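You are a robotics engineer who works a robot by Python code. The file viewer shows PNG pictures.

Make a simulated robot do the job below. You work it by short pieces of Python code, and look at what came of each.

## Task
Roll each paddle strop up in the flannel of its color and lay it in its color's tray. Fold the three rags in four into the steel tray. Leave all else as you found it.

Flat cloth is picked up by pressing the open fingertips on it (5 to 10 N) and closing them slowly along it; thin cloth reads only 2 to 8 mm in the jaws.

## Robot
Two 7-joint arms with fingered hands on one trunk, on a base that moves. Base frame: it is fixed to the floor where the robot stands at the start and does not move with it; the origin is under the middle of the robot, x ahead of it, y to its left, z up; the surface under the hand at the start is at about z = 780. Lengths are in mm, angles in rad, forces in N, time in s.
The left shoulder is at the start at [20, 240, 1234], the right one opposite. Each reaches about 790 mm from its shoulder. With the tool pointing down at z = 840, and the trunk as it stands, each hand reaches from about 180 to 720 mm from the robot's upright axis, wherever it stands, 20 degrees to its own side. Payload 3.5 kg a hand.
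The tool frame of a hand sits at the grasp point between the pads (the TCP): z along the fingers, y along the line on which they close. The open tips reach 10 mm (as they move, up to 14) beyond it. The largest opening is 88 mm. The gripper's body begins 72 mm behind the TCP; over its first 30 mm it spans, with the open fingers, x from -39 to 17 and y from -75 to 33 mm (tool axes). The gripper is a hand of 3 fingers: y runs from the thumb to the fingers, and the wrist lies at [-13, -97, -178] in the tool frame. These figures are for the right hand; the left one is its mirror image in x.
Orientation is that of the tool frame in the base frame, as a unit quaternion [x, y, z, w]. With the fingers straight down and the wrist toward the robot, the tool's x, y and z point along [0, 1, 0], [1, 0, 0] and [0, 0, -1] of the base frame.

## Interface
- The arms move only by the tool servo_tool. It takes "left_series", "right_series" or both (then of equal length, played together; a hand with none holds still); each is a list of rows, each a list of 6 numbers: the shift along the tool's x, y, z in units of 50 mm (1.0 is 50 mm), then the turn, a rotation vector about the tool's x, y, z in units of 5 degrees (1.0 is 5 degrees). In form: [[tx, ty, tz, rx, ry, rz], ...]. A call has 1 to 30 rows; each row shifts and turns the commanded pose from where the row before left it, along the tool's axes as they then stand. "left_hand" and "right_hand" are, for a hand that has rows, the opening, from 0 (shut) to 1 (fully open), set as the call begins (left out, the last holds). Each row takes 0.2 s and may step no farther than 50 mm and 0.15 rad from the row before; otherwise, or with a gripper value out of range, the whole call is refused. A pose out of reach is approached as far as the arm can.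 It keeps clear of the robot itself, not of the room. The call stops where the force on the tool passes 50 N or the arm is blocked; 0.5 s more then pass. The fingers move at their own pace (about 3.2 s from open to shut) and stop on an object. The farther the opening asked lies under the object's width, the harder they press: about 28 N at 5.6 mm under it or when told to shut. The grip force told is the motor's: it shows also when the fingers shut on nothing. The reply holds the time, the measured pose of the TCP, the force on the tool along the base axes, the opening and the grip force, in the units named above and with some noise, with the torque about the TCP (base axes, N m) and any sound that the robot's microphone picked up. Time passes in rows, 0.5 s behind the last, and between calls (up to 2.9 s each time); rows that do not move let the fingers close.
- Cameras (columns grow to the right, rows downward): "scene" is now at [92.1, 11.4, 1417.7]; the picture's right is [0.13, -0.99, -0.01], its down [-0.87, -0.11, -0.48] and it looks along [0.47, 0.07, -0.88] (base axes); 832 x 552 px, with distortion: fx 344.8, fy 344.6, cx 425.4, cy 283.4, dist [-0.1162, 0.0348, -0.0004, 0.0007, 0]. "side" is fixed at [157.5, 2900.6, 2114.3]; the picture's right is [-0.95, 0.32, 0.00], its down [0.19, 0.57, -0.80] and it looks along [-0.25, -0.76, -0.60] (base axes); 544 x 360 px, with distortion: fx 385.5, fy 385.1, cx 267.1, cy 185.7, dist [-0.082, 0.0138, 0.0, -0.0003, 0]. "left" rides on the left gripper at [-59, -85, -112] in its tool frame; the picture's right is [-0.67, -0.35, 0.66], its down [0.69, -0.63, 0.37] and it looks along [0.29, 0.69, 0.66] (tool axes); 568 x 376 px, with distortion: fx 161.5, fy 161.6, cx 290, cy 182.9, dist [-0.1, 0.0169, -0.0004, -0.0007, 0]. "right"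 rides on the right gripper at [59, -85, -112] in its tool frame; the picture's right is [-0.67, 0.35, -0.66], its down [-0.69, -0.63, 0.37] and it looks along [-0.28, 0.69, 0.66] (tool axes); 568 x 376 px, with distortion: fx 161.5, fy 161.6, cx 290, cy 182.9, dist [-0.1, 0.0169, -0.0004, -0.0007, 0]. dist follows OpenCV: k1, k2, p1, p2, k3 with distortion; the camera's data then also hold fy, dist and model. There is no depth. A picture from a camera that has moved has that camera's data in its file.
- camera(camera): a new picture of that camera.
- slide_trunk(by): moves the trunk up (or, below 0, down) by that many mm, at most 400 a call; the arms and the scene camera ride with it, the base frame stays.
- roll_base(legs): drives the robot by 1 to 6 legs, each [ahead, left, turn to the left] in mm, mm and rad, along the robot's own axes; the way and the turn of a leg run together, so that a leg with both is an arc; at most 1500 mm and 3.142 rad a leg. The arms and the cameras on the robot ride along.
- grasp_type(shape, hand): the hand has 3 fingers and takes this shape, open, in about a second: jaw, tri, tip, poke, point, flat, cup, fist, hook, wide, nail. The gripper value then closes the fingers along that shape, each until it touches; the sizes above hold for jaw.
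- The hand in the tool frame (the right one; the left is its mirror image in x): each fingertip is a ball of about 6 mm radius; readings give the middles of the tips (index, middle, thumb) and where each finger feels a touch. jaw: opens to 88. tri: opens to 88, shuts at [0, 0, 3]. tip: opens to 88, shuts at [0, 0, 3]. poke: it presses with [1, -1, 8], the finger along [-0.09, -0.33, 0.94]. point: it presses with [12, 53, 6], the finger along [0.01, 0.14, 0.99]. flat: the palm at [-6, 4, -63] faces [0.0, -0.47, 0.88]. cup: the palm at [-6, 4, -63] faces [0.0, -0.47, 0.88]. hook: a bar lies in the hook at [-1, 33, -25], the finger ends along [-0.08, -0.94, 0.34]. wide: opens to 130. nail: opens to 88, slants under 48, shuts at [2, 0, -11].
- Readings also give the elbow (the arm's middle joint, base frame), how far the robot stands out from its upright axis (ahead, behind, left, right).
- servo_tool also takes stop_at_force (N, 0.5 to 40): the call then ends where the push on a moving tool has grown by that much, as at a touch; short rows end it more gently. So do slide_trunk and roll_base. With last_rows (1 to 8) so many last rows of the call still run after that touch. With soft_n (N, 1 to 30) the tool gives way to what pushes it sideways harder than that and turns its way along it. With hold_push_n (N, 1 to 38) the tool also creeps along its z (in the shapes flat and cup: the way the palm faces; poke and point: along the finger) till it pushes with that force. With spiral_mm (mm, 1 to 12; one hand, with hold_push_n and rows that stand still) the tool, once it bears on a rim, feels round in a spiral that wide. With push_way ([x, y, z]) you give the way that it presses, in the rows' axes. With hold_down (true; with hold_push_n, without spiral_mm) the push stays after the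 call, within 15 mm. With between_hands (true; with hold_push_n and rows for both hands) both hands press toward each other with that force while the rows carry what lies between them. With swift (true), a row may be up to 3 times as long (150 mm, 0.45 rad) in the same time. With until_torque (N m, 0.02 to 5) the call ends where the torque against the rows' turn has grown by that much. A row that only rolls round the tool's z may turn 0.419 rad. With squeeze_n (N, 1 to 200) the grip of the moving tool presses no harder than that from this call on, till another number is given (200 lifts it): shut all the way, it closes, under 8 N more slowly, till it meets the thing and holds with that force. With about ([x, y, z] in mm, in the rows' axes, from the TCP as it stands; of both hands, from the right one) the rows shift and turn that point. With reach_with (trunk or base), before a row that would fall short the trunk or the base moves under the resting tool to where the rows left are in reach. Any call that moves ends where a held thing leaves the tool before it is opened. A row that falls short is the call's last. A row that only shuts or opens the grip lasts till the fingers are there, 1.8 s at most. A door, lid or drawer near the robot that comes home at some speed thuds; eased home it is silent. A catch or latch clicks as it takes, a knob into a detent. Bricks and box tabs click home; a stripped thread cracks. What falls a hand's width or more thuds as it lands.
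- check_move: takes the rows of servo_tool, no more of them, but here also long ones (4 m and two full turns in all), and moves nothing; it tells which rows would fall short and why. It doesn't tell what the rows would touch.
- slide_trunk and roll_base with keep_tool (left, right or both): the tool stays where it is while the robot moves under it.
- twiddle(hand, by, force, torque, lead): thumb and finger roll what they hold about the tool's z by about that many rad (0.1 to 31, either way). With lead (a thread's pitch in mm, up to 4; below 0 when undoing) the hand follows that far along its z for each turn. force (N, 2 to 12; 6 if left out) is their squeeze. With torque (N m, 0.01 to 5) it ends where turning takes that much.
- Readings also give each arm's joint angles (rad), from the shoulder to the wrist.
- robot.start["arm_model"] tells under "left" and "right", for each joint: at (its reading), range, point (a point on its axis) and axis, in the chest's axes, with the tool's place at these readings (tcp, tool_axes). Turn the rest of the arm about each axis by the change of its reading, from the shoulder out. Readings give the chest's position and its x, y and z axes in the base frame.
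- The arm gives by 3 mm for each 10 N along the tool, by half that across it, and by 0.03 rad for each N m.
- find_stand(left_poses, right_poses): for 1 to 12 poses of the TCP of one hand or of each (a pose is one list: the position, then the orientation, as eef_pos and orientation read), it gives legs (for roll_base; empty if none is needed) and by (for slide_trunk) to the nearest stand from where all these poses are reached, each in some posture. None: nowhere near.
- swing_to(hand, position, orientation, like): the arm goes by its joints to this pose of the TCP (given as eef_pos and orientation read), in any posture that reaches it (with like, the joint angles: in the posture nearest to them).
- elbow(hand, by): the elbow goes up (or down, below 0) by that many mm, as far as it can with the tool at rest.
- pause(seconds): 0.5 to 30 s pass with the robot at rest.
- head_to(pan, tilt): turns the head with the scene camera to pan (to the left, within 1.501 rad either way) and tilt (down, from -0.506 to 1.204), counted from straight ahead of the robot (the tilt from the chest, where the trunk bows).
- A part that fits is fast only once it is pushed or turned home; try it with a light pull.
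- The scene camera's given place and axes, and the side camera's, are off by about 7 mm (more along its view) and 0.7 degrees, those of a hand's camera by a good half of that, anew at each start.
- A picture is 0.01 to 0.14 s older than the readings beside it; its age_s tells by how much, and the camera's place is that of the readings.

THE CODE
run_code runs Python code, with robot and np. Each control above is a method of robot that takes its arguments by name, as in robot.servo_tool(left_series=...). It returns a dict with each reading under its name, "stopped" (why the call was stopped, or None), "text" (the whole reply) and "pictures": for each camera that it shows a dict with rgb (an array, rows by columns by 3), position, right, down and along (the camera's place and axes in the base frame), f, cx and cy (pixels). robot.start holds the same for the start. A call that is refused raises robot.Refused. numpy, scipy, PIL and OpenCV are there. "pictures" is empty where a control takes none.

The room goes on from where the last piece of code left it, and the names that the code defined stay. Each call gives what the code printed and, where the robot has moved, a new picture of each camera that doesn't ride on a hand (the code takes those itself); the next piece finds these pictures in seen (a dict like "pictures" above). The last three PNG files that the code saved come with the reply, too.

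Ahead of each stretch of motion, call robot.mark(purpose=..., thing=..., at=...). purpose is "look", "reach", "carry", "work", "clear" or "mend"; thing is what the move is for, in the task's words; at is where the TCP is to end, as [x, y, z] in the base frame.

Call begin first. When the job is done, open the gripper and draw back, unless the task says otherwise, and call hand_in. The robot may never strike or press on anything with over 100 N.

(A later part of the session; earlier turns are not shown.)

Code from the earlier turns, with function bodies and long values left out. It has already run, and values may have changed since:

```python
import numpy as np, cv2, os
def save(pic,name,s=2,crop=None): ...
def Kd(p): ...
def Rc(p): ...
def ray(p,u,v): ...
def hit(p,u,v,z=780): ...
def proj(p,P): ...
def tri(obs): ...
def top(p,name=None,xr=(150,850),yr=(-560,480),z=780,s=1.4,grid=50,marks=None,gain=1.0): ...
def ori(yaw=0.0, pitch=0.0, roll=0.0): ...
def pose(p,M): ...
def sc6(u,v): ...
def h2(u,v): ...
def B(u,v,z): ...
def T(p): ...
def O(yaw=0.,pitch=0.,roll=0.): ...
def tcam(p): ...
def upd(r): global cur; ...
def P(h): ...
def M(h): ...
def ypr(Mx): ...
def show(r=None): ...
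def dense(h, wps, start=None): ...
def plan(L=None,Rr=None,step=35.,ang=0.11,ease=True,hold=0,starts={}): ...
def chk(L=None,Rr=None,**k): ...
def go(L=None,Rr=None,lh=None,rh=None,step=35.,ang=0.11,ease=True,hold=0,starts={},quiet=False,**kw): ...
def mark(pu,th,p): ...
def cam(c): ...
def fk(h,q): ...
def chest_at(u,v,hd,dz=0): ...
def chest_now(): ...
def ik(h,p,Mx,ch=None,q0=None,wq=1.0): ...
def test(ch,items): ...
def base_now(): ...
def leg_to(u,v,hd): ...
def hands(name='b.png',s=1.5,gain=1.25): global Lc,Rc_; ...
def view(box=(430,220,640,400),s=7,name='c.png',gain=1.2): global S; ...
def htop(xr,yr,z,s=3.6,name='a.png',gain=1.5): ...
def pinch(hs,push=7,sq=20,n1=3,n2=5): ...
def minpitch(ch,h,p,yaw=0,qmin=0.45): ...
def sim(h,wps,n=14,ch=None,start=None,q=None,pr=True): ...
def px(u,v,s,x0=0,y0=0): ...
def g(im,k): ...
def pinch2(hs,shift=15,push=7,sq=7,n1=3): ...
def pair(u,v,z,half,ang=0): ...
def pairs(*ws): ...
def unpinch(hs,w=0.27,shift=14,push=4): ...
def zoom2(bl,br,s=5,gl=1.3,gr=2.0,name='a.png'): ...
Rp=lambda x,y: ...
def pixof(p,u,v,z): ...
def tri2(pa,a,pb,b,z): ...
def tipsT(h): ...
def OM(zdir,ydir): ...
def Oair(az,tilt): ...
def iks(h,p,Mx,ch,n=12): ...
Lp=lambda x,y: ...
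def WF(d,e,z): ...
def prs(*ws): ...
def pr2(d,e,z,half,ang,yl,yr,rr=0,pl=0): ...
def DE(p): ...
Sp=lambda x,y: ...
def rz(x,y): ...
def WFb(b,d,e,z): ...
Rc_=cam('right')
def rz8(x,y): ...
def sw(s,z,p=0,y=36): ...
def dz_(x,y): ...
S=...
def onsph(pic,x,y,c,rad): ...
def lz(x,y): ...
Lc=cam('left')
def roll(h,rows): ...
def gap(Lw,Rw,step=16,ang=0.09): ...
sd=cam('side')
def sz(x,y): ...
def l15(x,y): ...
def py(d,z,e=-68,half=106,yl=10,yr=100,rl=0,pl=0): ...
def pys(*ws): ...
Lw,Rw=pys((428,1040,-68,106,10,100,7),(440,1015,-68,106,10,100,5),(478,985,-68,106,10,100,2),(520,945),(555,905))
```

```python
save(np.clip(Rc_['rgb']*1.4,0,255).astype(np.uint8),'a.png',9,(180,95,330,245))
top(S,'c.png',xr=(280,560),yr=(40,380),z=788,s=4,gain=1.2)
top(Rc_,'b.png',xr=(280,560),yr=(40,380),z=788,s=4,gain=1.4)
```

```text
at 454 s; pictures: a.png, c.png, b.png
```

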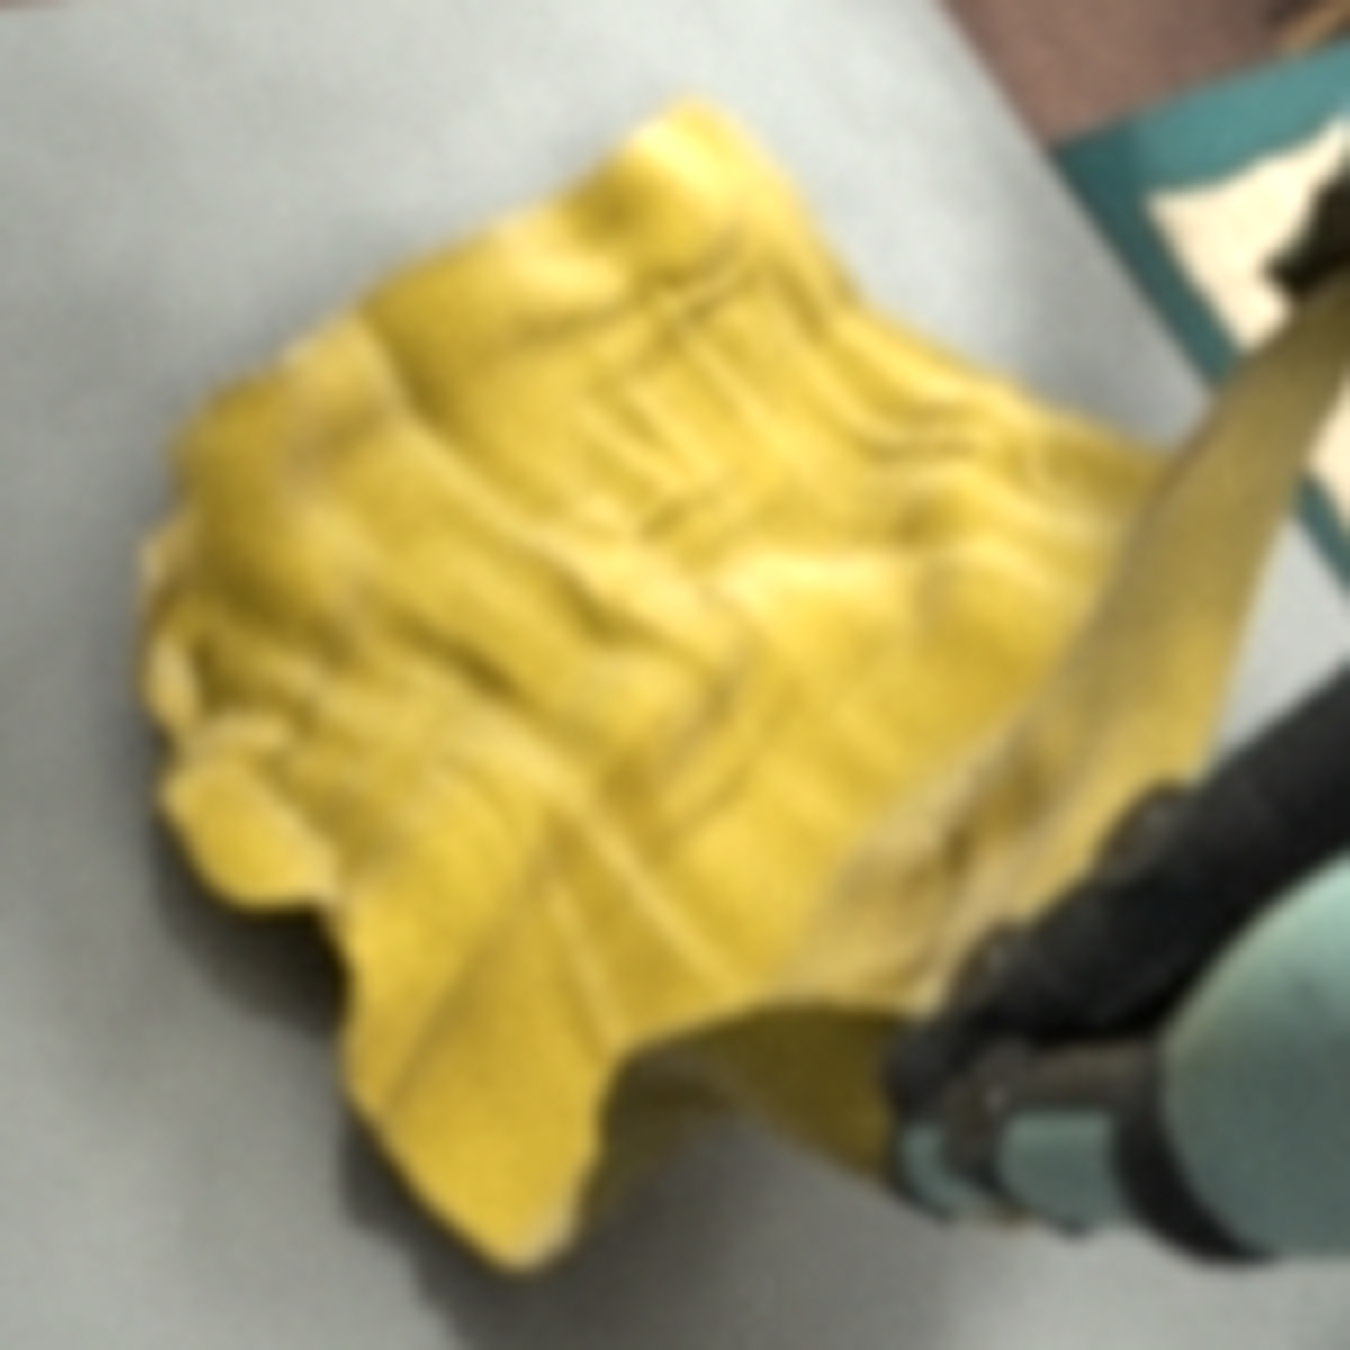

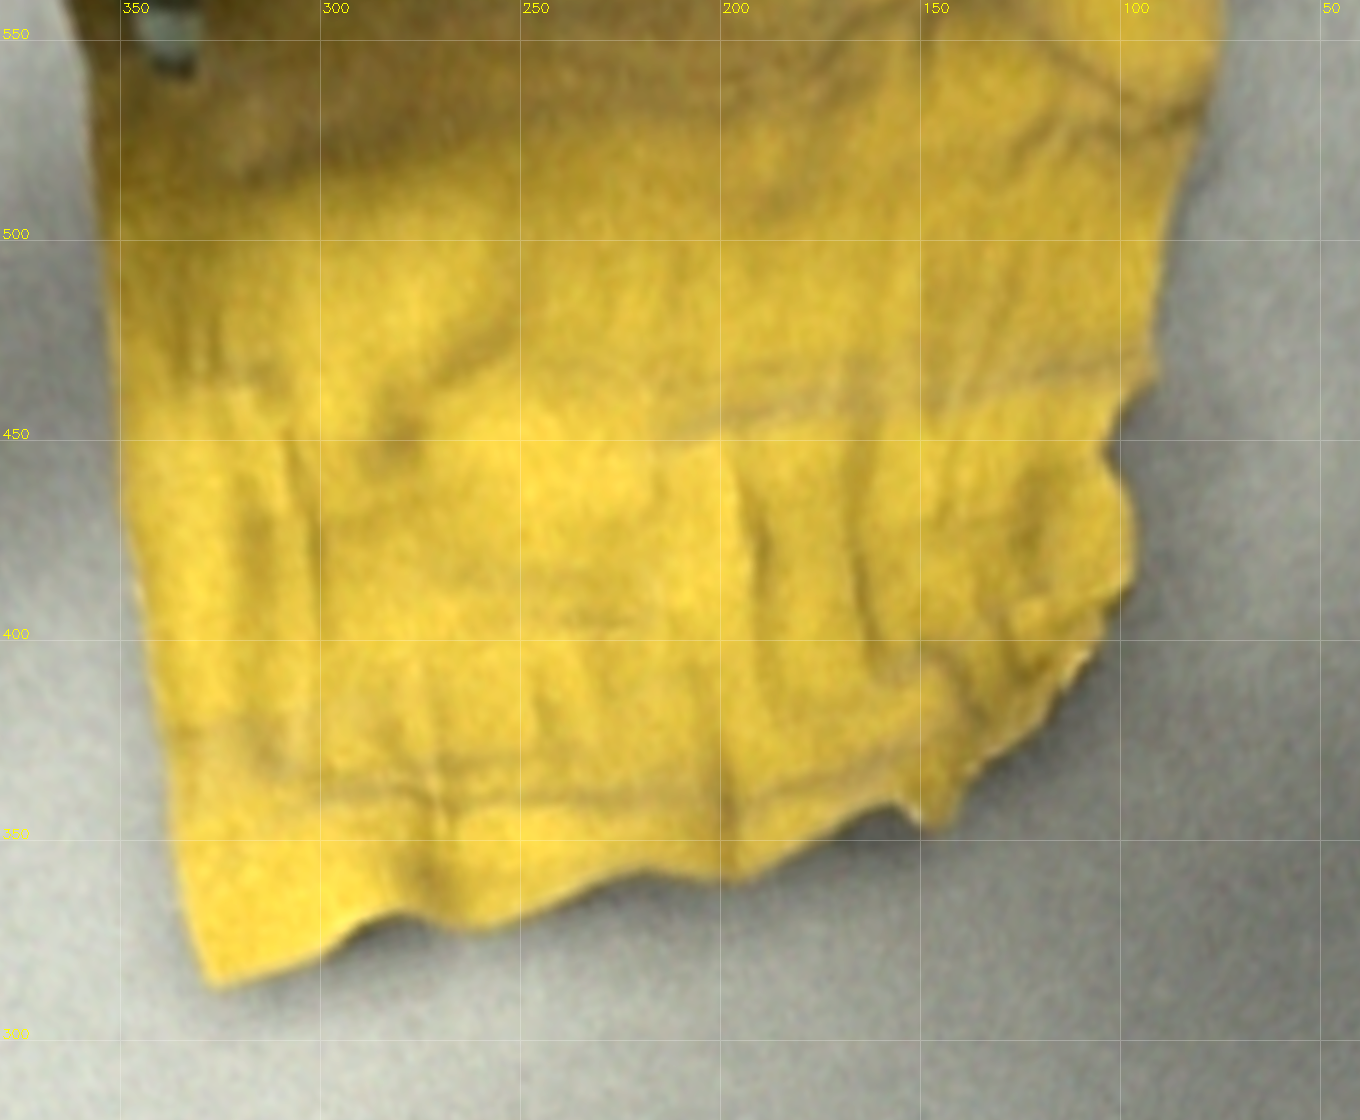

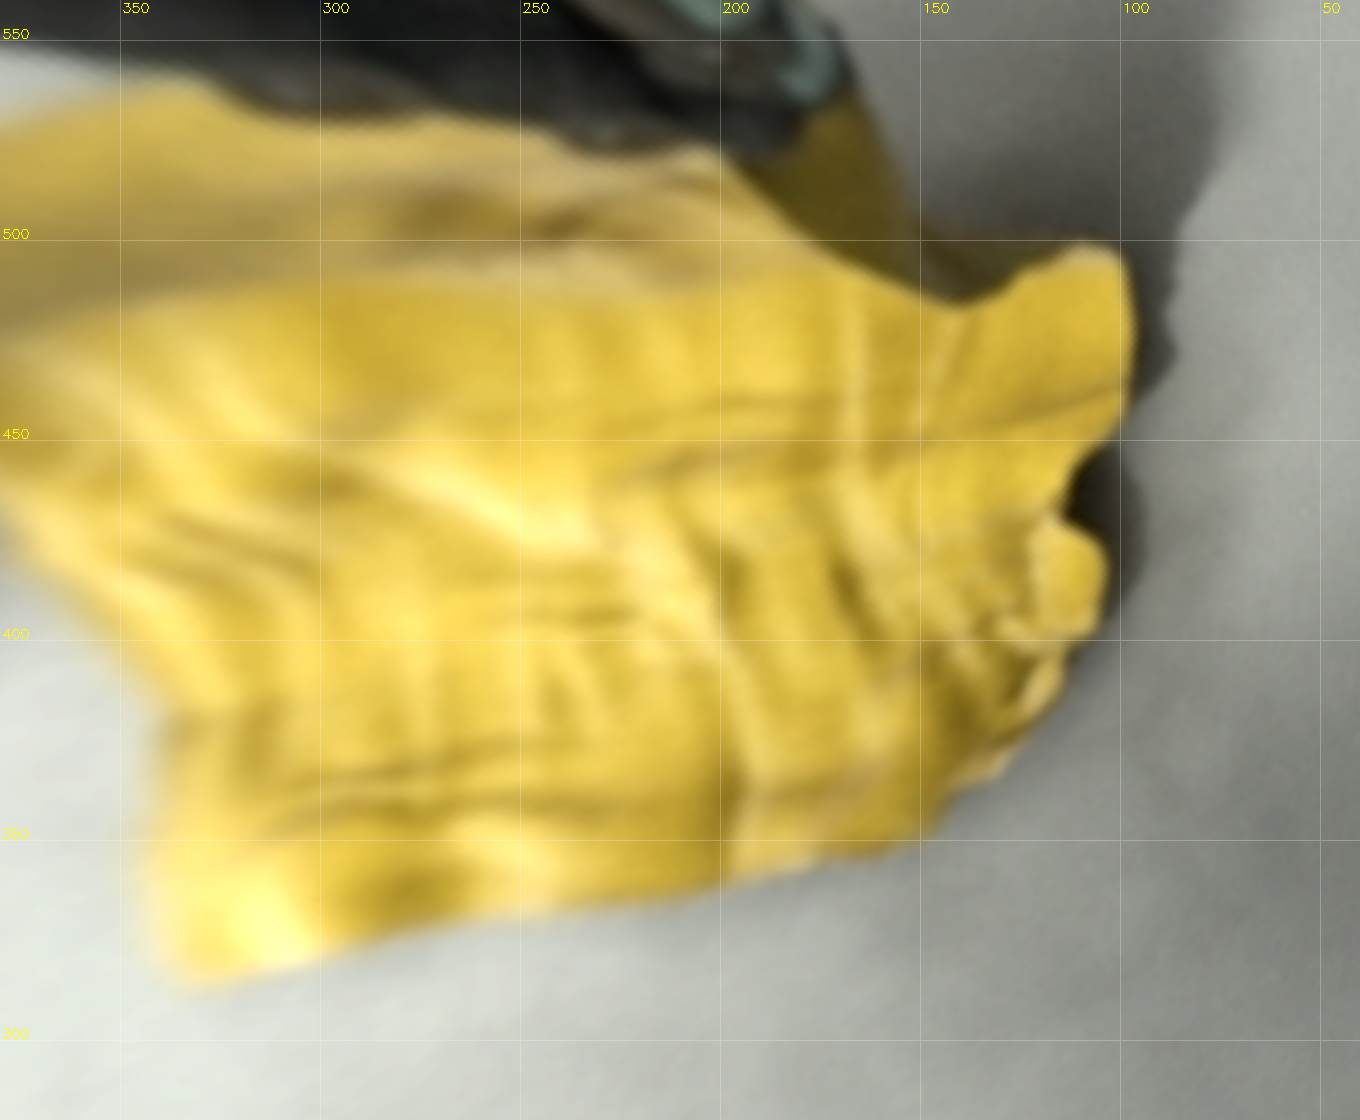

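```python
Lw,Rw=pys((525,890,-65,106,10,106),(487,870,-61,106,10,116),(460,842,-58,106,10,124))
Lw2,Rw2=pys((443,803,-56,106,10,130))
_=sim('right',Rw+Rw2,n=4)
gap(Lw,Rw,14)
mark('work','yellow rag: fold in half',Rw2[-1][0])
r=go(Lw,Rw,step=14)
view((380,130,700,330),5,'c.png',gain=1.1)
hands('b.png',gain=1.2)
save(np.clip(Rc_['rgb']*1.4,0,255).astype(np.uint8),'a.png',7,(170,120,370,300))
```

```text
[489. 100. 906.] 0.0 [ 276. -117.  990.] [ 518.    7. 1084.] [0.97, 0.57, -0.26, 1.32, 2.04, -2.08, -0.33]
[458.  98. 890.] 0.0 [ 263. -129.  975.] [ 497.    8. 1068.] [0.89, 0.59, -0.28, 1.42, 2.1, -2.11, -0.35]
[420.  96. 870.] 0.0 [ 248. -140.  960.] [ 474.   14. 1048.] [0.82, 0.6, -0.32, 1.52, 2.19, -2.18, -0.41]
[393.  94. 842.] 0.0 [ 233. -143.  945.] [ 458.   21. 1020.] [0.76, 0.59, -0.35, 1.56, 2.21, -2.22, -0.49]
[376.  93. 803.] 0.0 [ 218. -136.  926.] [448.  27. 981.] [0.69, 0.54, -0.36, 1.54, 2.17, -2.25, -0.61]
[212. 212. 212. 212. 212. 212. 212. 212. 212. 212.] [356. 303. 842.] [393.  94. 842.]
L p [355.8 302.5 842.5] ypr [10. -0.  0.] F [-0.4 -0.6  1.3] w 0.0 gf 8.1 elb [139. 553. 958.] q [0.911, 0.527, -0.956, 2.019, 1.042, -2.103, 1.99]
R p [393.1  94.4 842. ] ypr [123.7   0.2   0.2] F [ 0.4 -1.   1.4] w 0.0 gf 8.4 elb [ 230. -142.  947.] q [0.756, 0.588, -0.344, 1.56, 2.217, -2.218, -0.489]
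t 456.3 base [-88.2 175.9] 9.9 trunk [-219.0, 236.0]
at 456 s; pictures: scene, side, c.png, b.png, a.png
```

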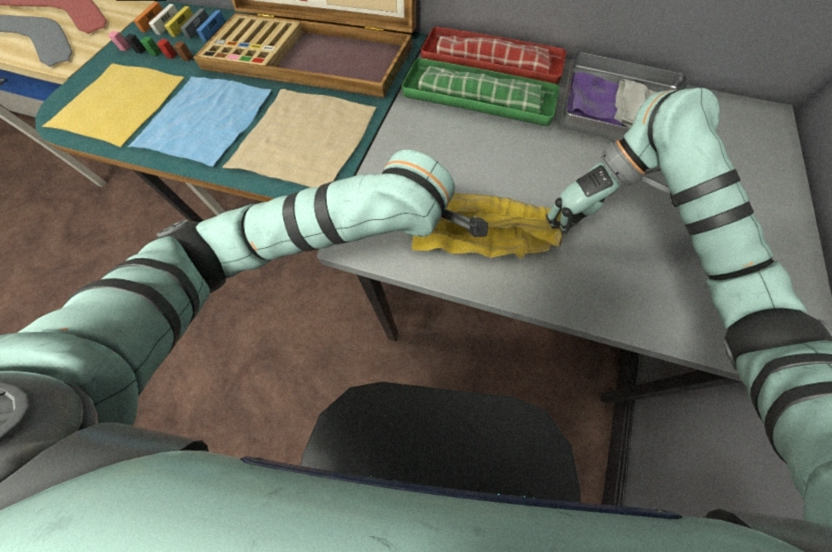

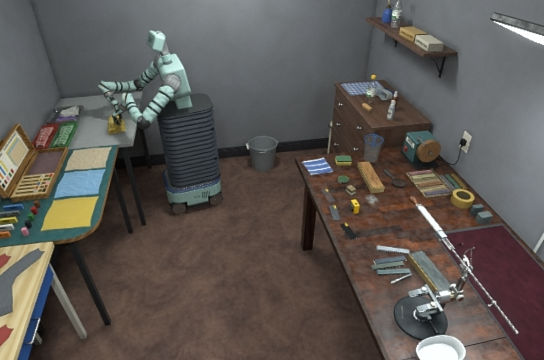

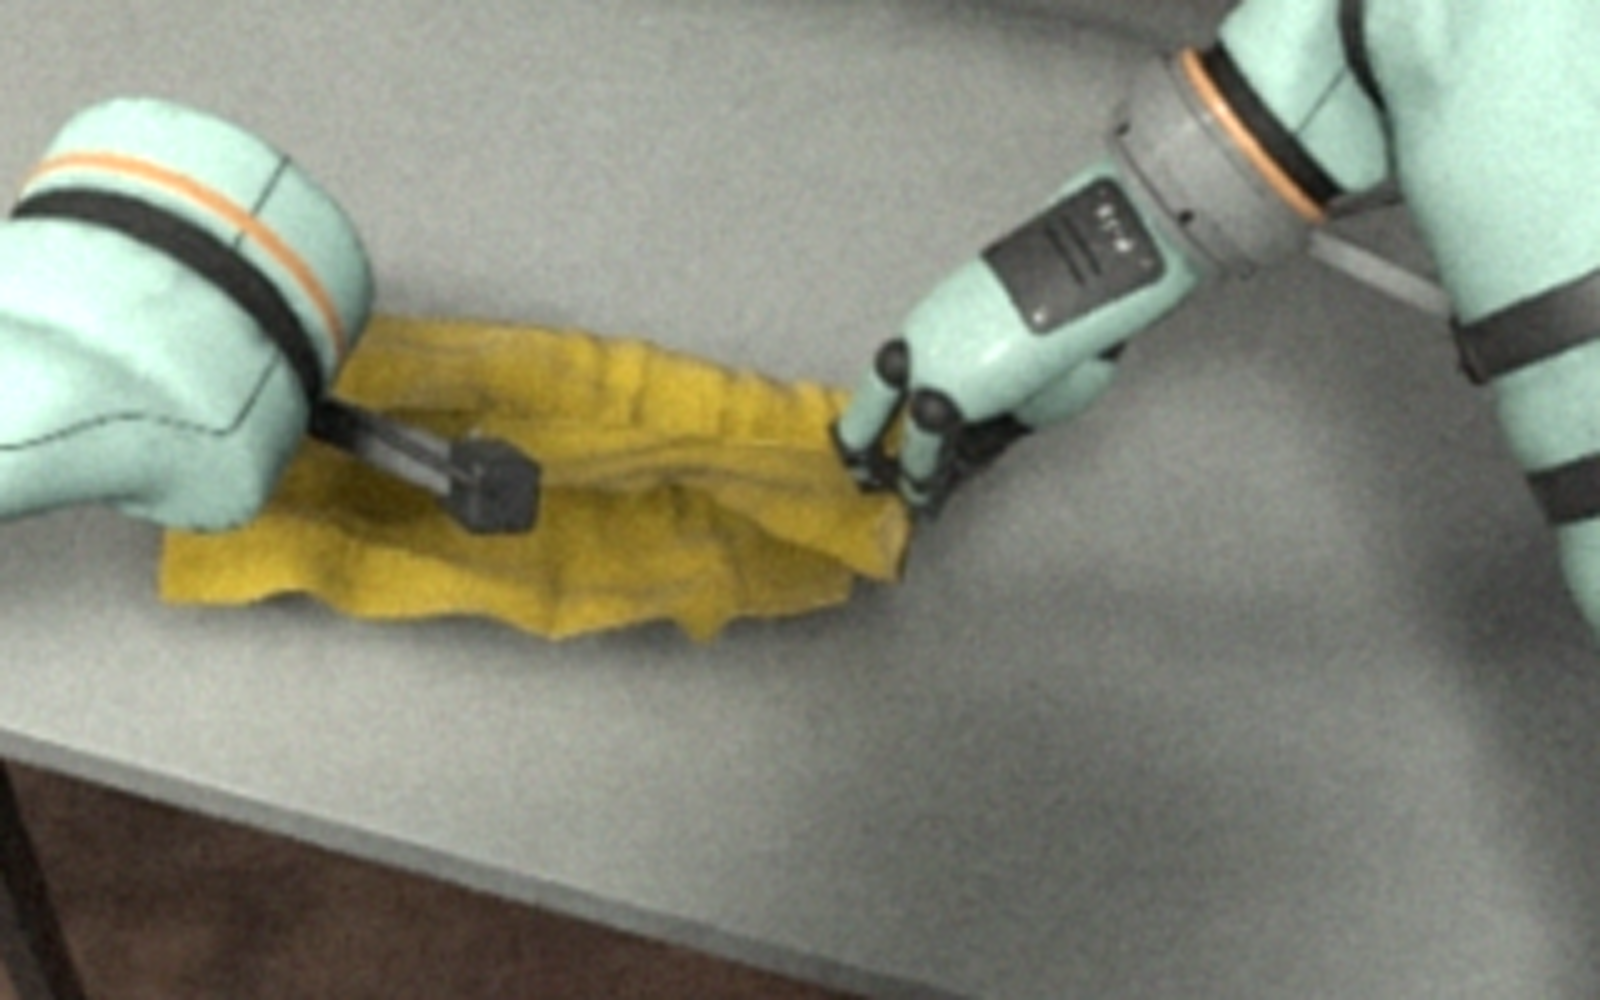

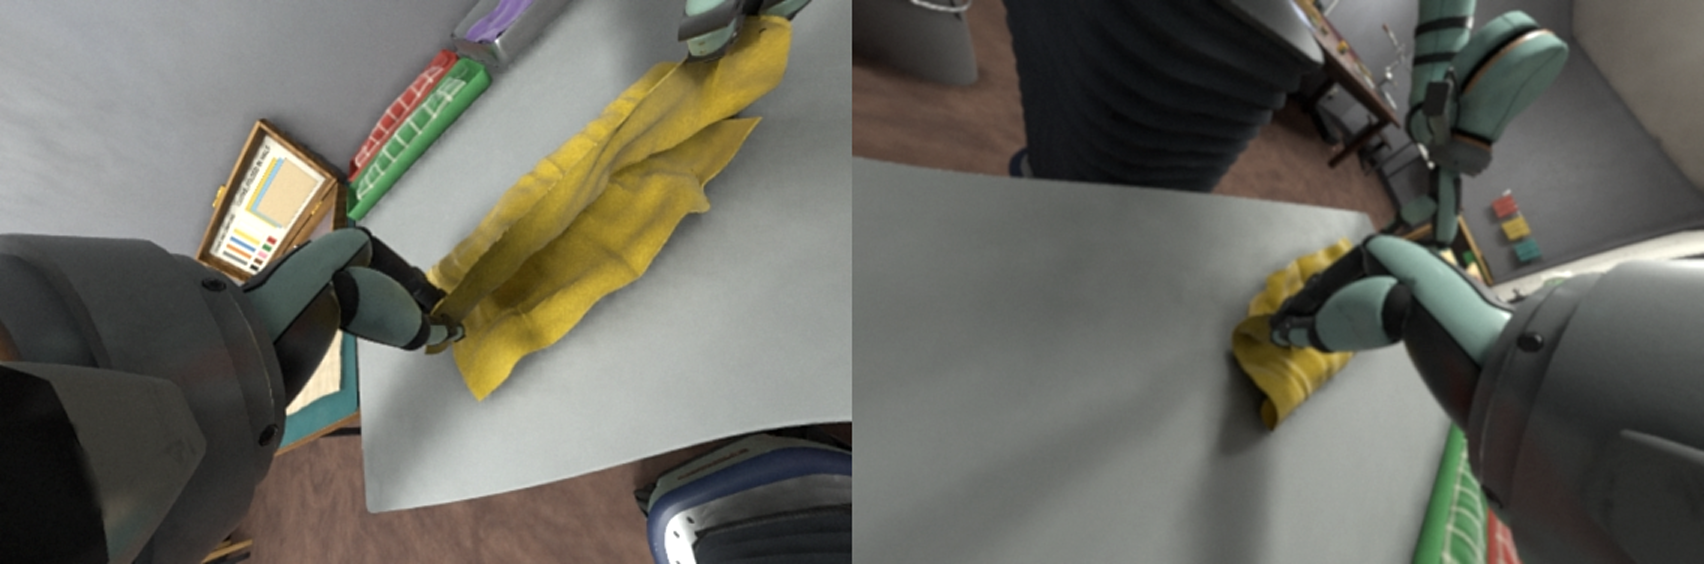

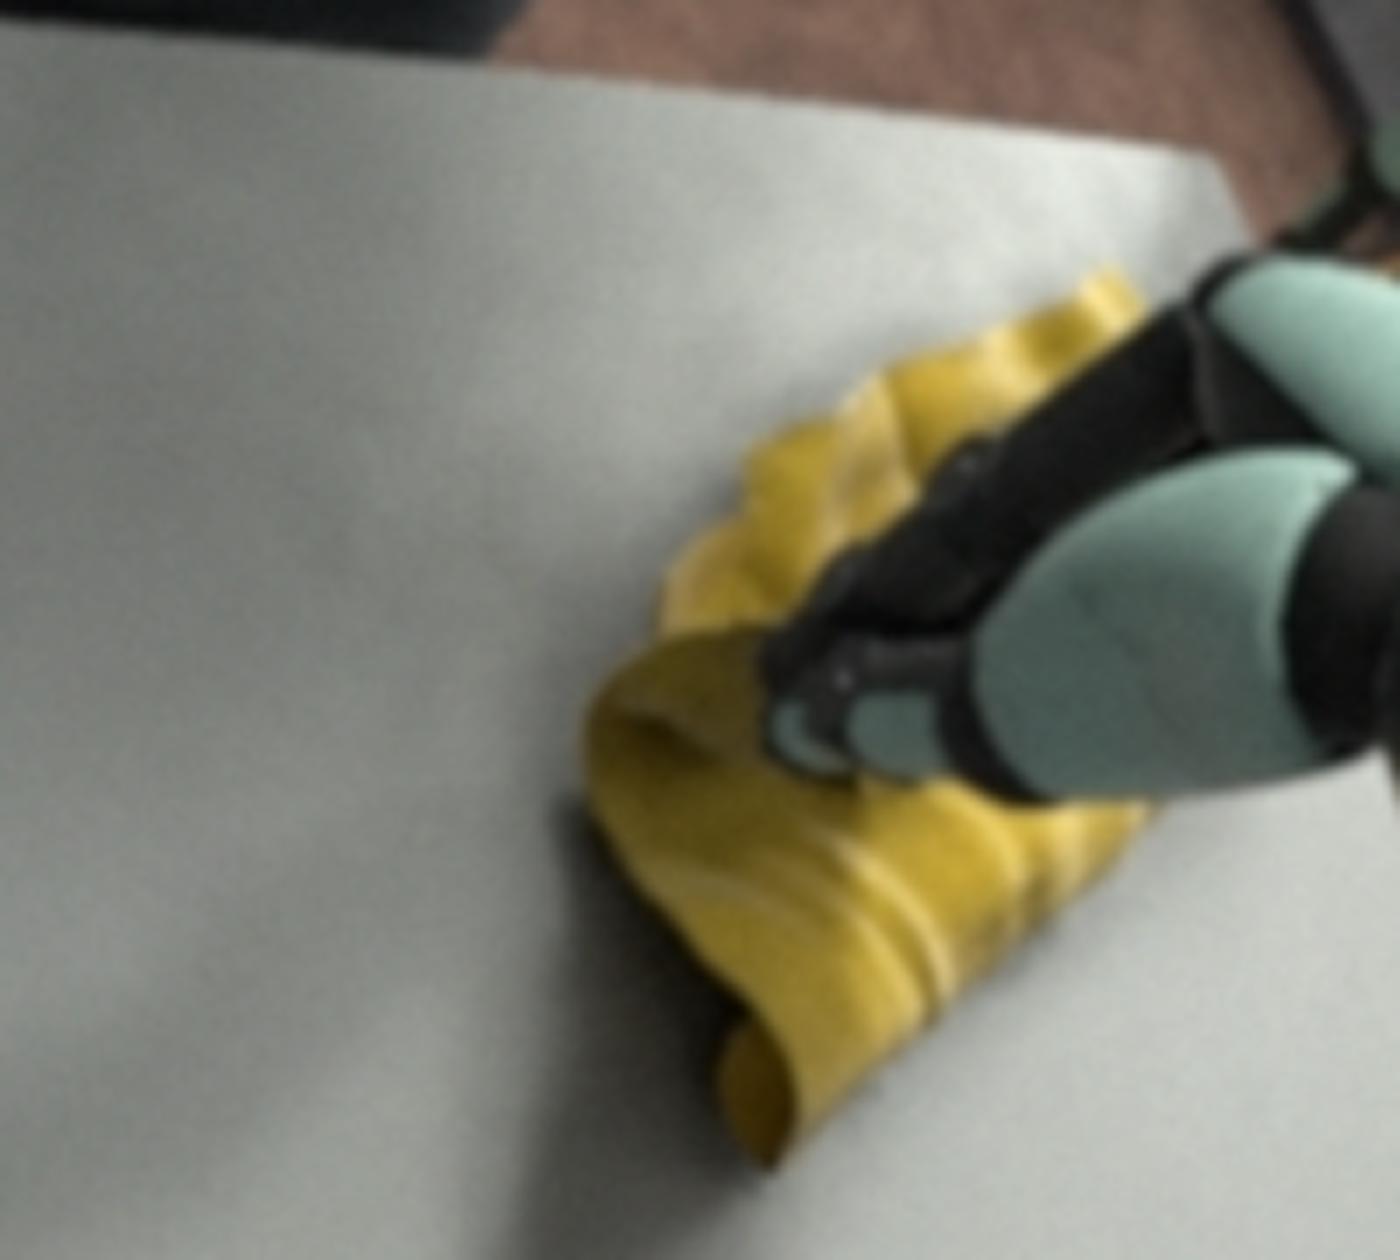

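```python
def sz(x,y): return (S,380+x/5,130+y/5)
def rz7(x,y): return (Rc_,170+x/7,120+y/7)
for n,a,b in [('BL',sz(162,600),l15(480,400)),('BR',sz(848,600),l15(761,118)),('bump',sz(708,643),l15(708,210)),('bulge',sz(895,580),l15(785,72)),('bulge',sz(895,580),rz7(585,730))]:
    t=tri([a,b]);print(n,t,np.round(DE(t[0])))
print('foldR',DE(hit(*rz7(770,1165),790)),DE(hit(*rz7(770,1165),783)))
print('fold',[np.round(DE(hit(*sz(x,y),797))) for x,y in [(375,320),(560,330),(700,365),(840,392)]])
save(np.clip(Lc['rgb']*1.2,0,255).astype(np.uint8),'a.png',5.5,(275,0,540,275))
sd=cam('side'); save(sd['rgb'],'b.png',20,(95,100,140,145))
```

```text
BL (array([315.7, 329. , 782.5]), [0.03516004468545229, 0.03516004468545082]) [424.  81. 782.]
BR (array([375.3,  99.7, 797.6]), [0.9359043430677997, 0.9359043430676559]) [ 444. -155.  798.]
bump (array([353.5, 141.7, 781.7]), [1.3898470873774509, 1.3898470873775075]) [ 429. -110.  782.]
bulge (array([383.4,  87. , 807. ]), [0.30309178007487964, 0.3030917800751965]) [ 449. -169.  807.]
bulge (array([391.2,  85.2, 796.8]), [1.359735987077091, 1.359735987077127]) [ 457. -172.  797.]
foldR [ 534. -176.  790.] [ 538. -173.  783.]
fold [array([544.,  17., 797.]), array([548., -51., 797.]), array([ 538., -103.,  797.]), array([ 533., -155.,  797.])]
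at 456 s; pictures: a.png, b.png
```

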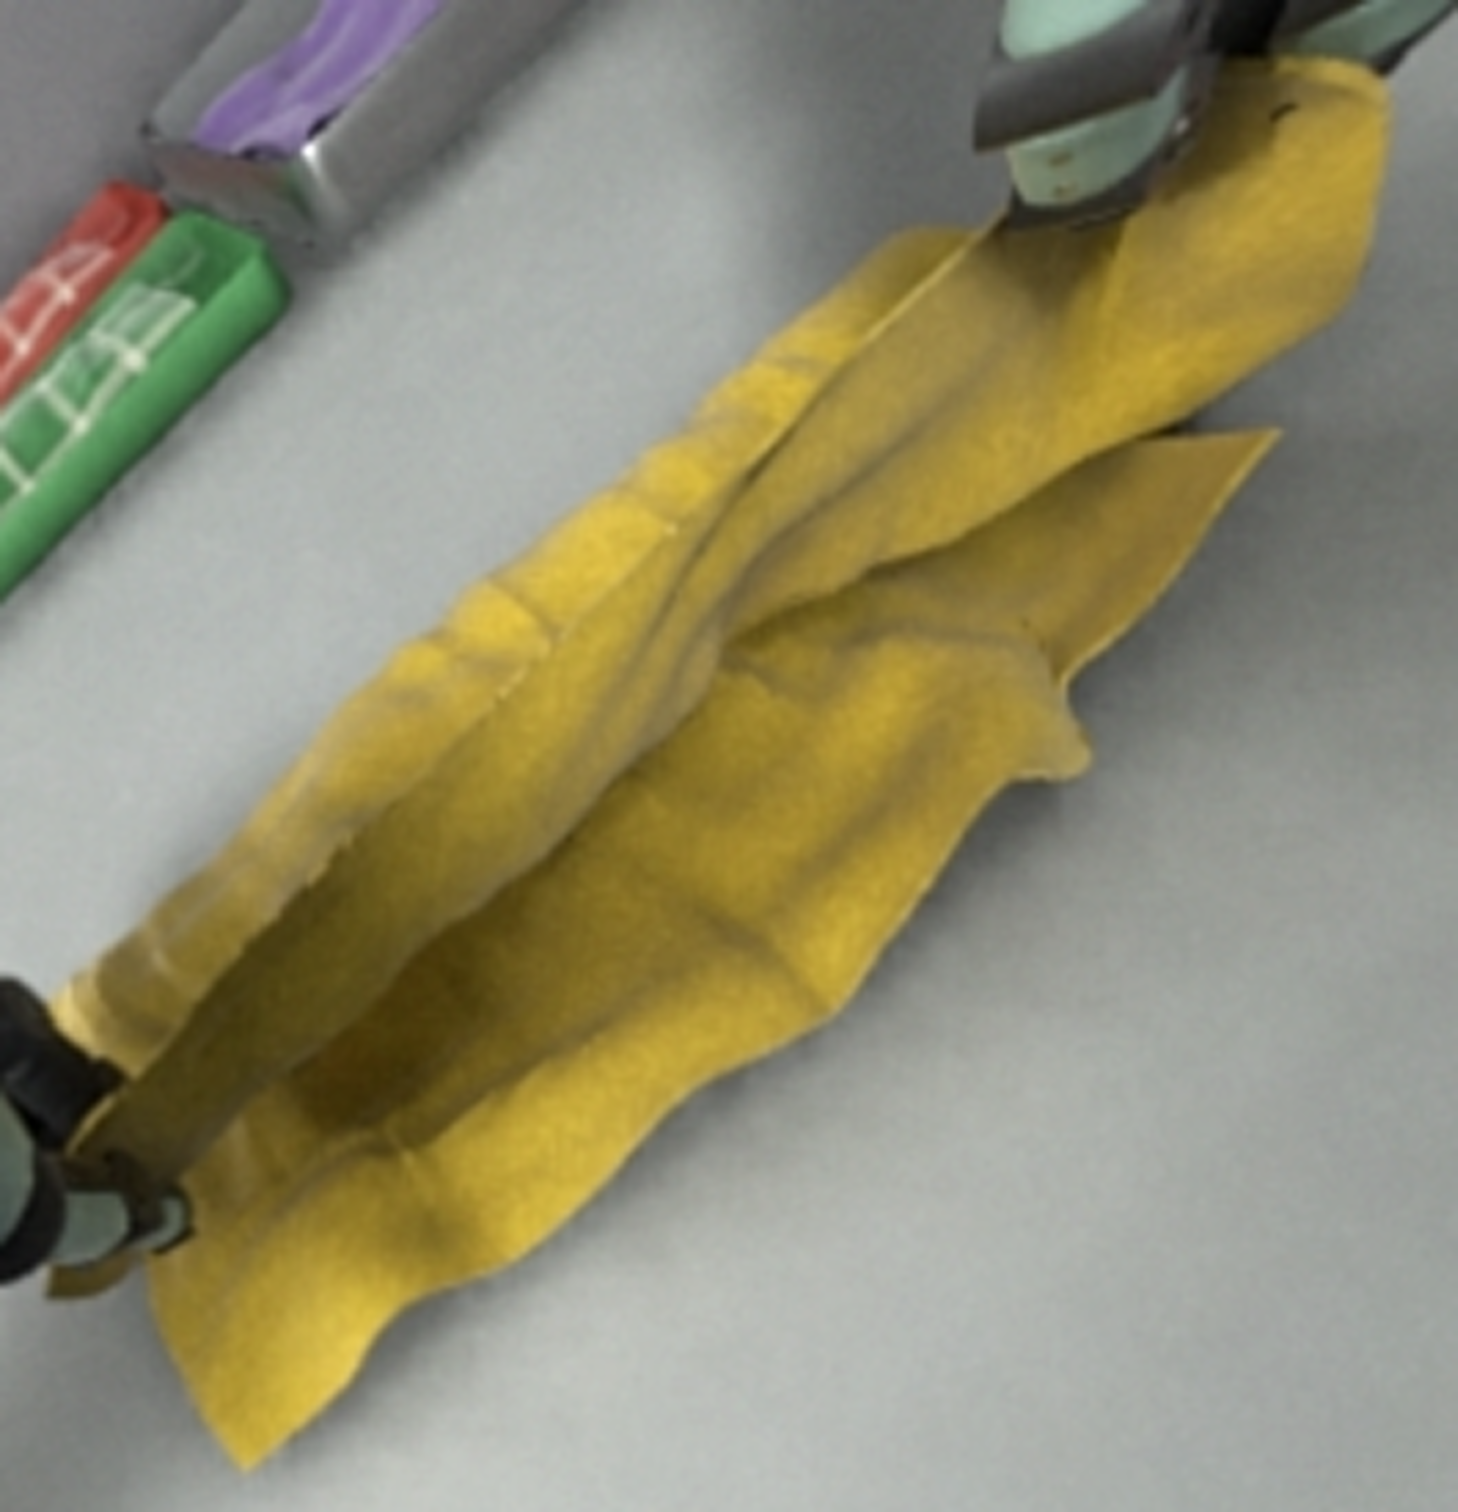

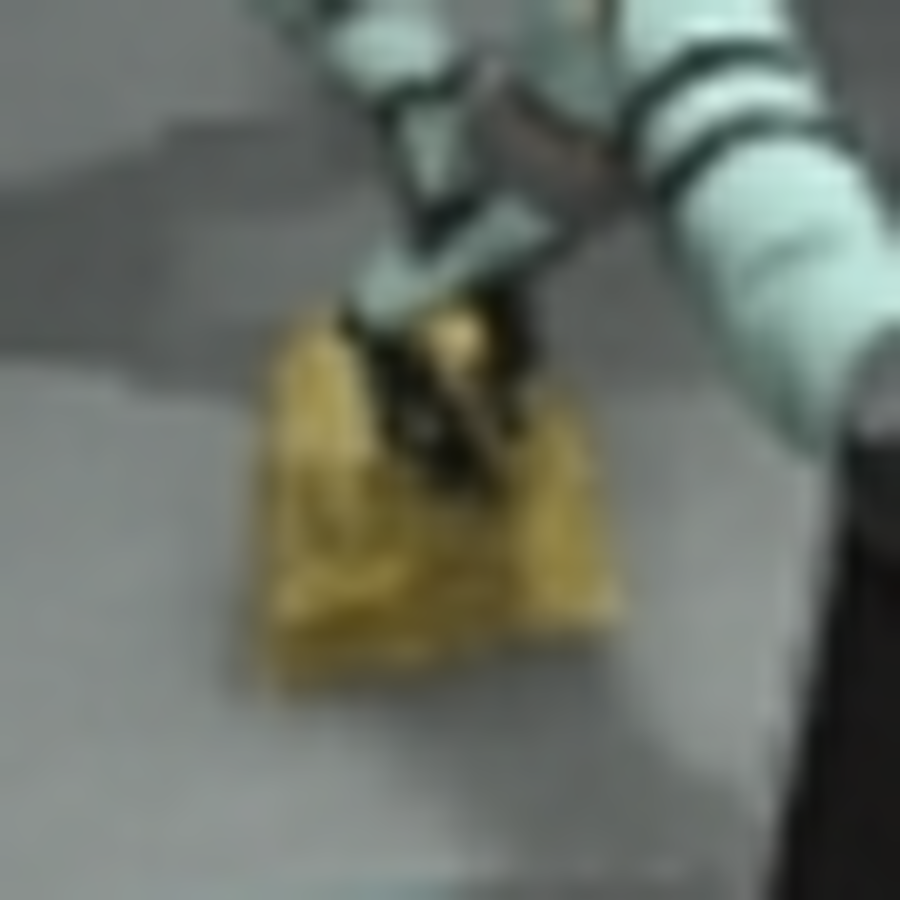

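```python
def pq(dl,zl,dr,zr,yr,el=48,L=211):
    er=el-np.sqrt(L**2-(dl-dr)**2-(zl-zr)**2)
    return (WF(dl,el,zl),O(10)),(WF(dr,er,zr),O(yr))
def pqs(*ws):
    p=[pq(*w) for w in ws];return [a for a,b in p],[b for a,b in p]
Lw,Rw=pqs((495,872,505,885,112),(540,885,560,886,102),(565,878,588,862,98))
gap(Lw,Rw,16);print(chk(Lw,Rw))
mark('mend','yellow rag: even out the fold',Rw[-1][0])
r=go(Lw,Rw,step=16)
view((380,110,700,310),5,'c.png',gain=1.1)
hands('b.png',gain=1.2)
top(Rc_,'a.png',xr=(300,580),yr=(40,380),z=788,s=3.5,gain=1.4)
```

```text
[211. 211. 211. 211. 211. 211. 211. 211. 211. 211. 211.] [460. 321. 878.] [519. 119. 862.]
every row is in reach
left fingertips at the last pose, as now bent (base frame): [[500.0, 251.0, 874.0], [497.0, 264.0, 873.0], [489.0, 256.0, 873.0]]
right fingertips at the last pose, as now bent (base frame): [[526.0, 48.0, 860.0], [539.0, 52.0, 857.0], [532.0, 44.0, 859.0]]
L p [459.7 320.1 877.4] ypr [10.  -0.2  0. ] F [ 0.6 -1.5 -0.7] w 0.0 gf 8.0 elb [ 181.  534. 1000.] q [1.094, 0.485, -0.853, 1.653, 1.056, -1.864, 1.681]
R p [518.3 119.1 862.5] ypr [98.5 -0.3 -0.5] F [-3.2  0.7  1.8] w 0.0 gf 7.9 elb [278. -82. 990.] q [1.014, 0.468, -0.246, 1.08, 1.864, -1.962, -0.534]
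t 459.0 base [-88.2 175.9] 9.9 trunk [-219.0, 236.0]
at 459 s; pictures: scene, side, c.png, b.png, a.png
```

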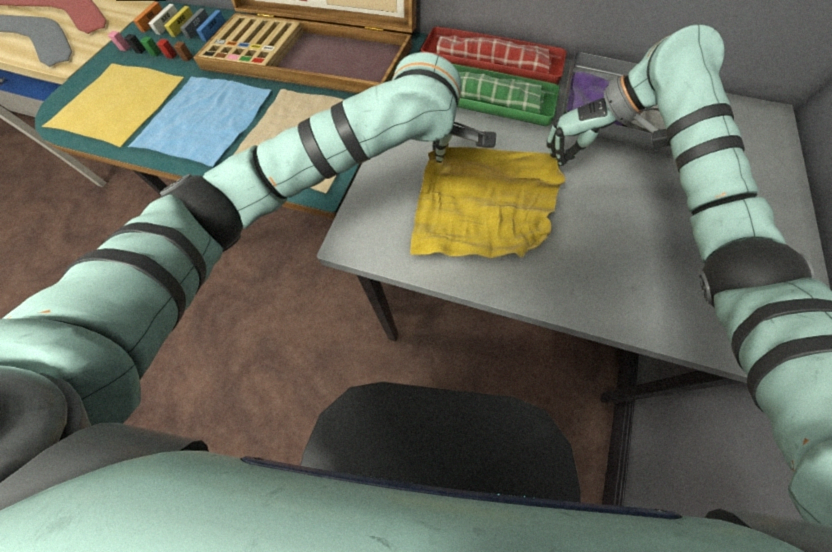

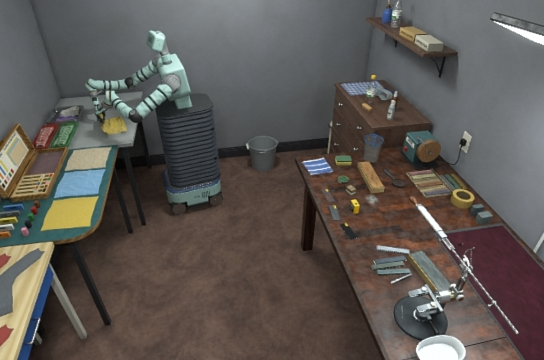

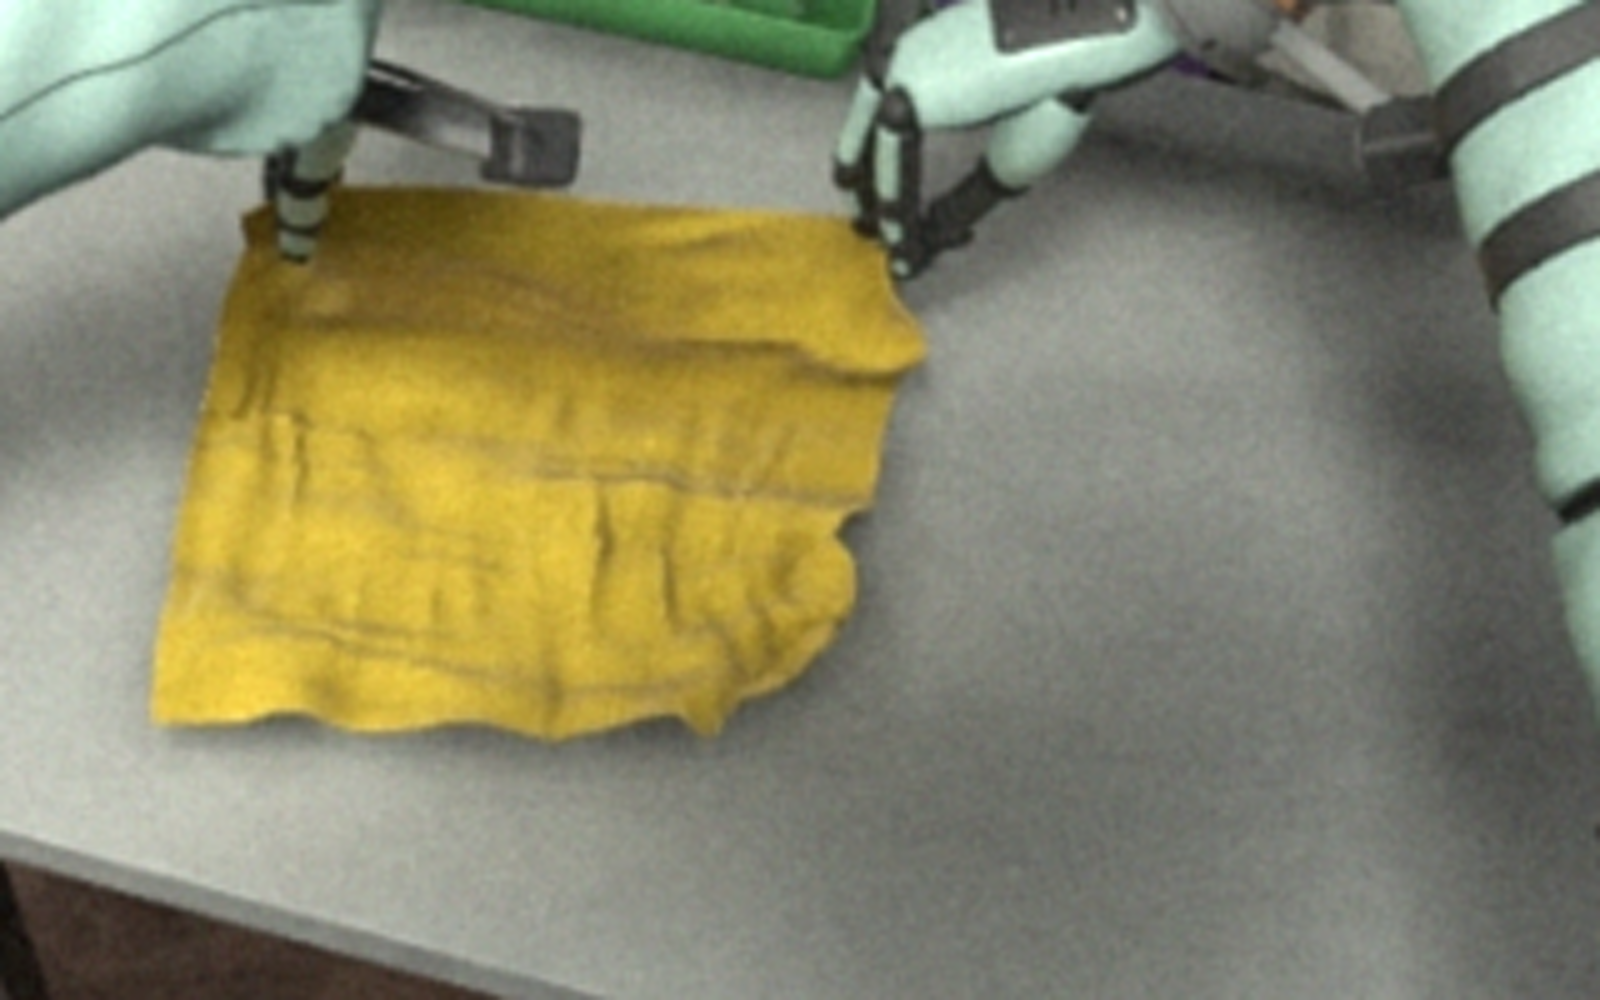

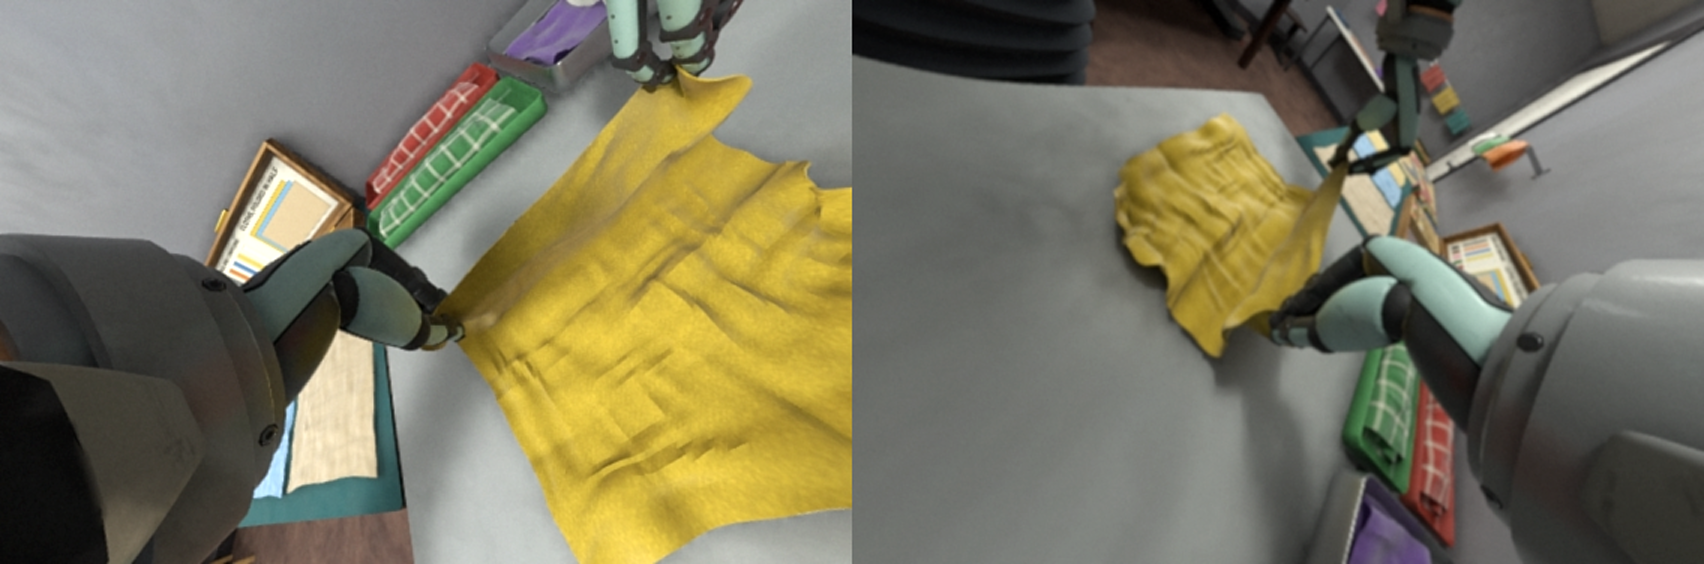

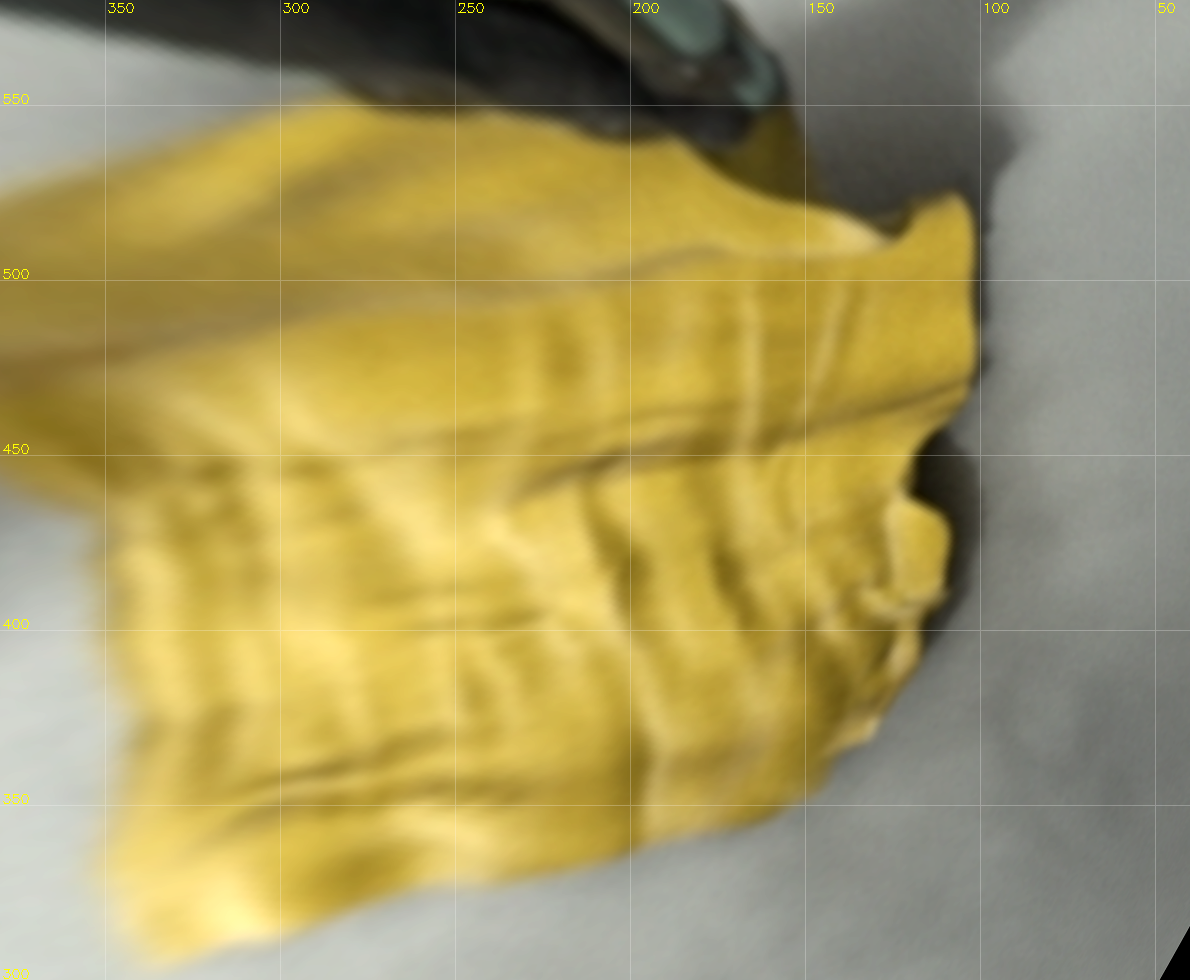

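```python
Lw,Rw=pqs((525,866,545,855,104,52),(480,848,495,845,114,55),(448,828,450,828,126,57))
gap(Lw,Rw,14)
mark('work','yellow rag: fold in half',Rw[-1][0])
r=go(Lw,Rw,step=14)
view((380,130,700,330),5,'c.png',gain=1.1)
hands('b.png',gain=1.2)
save(np.clip(Rc_['rgb']*1.4,0,255).astype(np.uint8),'a.png',7,(170,120,370,300))
```

```text
[210. 211. 211. 211. 211. 211. 211. 211. 211. 211. 211. 211.] [343. 309. 828.] [381. 102. 828.]
L p [343.4 310.  828.2] ypr [10. -0.  0.] F [-0.2  0.4 -0.5] w 0.0 gf 8.3 elb [125. 560. 948.] q [0.853, 0.548, -0.963, 2.053, 0.988, -2.079, 1.974]
R p [380.9 102.9 828.5] ypr [125.8   0.2   0.3] F [ 0.2 -1.2 -0.1] w 0.0 gf 7.5 elb [ 224. -138.  939.] q [0.733, 0.562, -0.363, 1.574, 2.192, -2.215, -0.513]
t 461.8 base [-88.2 175.9] 9.9 trunk [-219.0, 236.0]
at 462 s; pictures: scene, side, c.png, b.png, a.png
```

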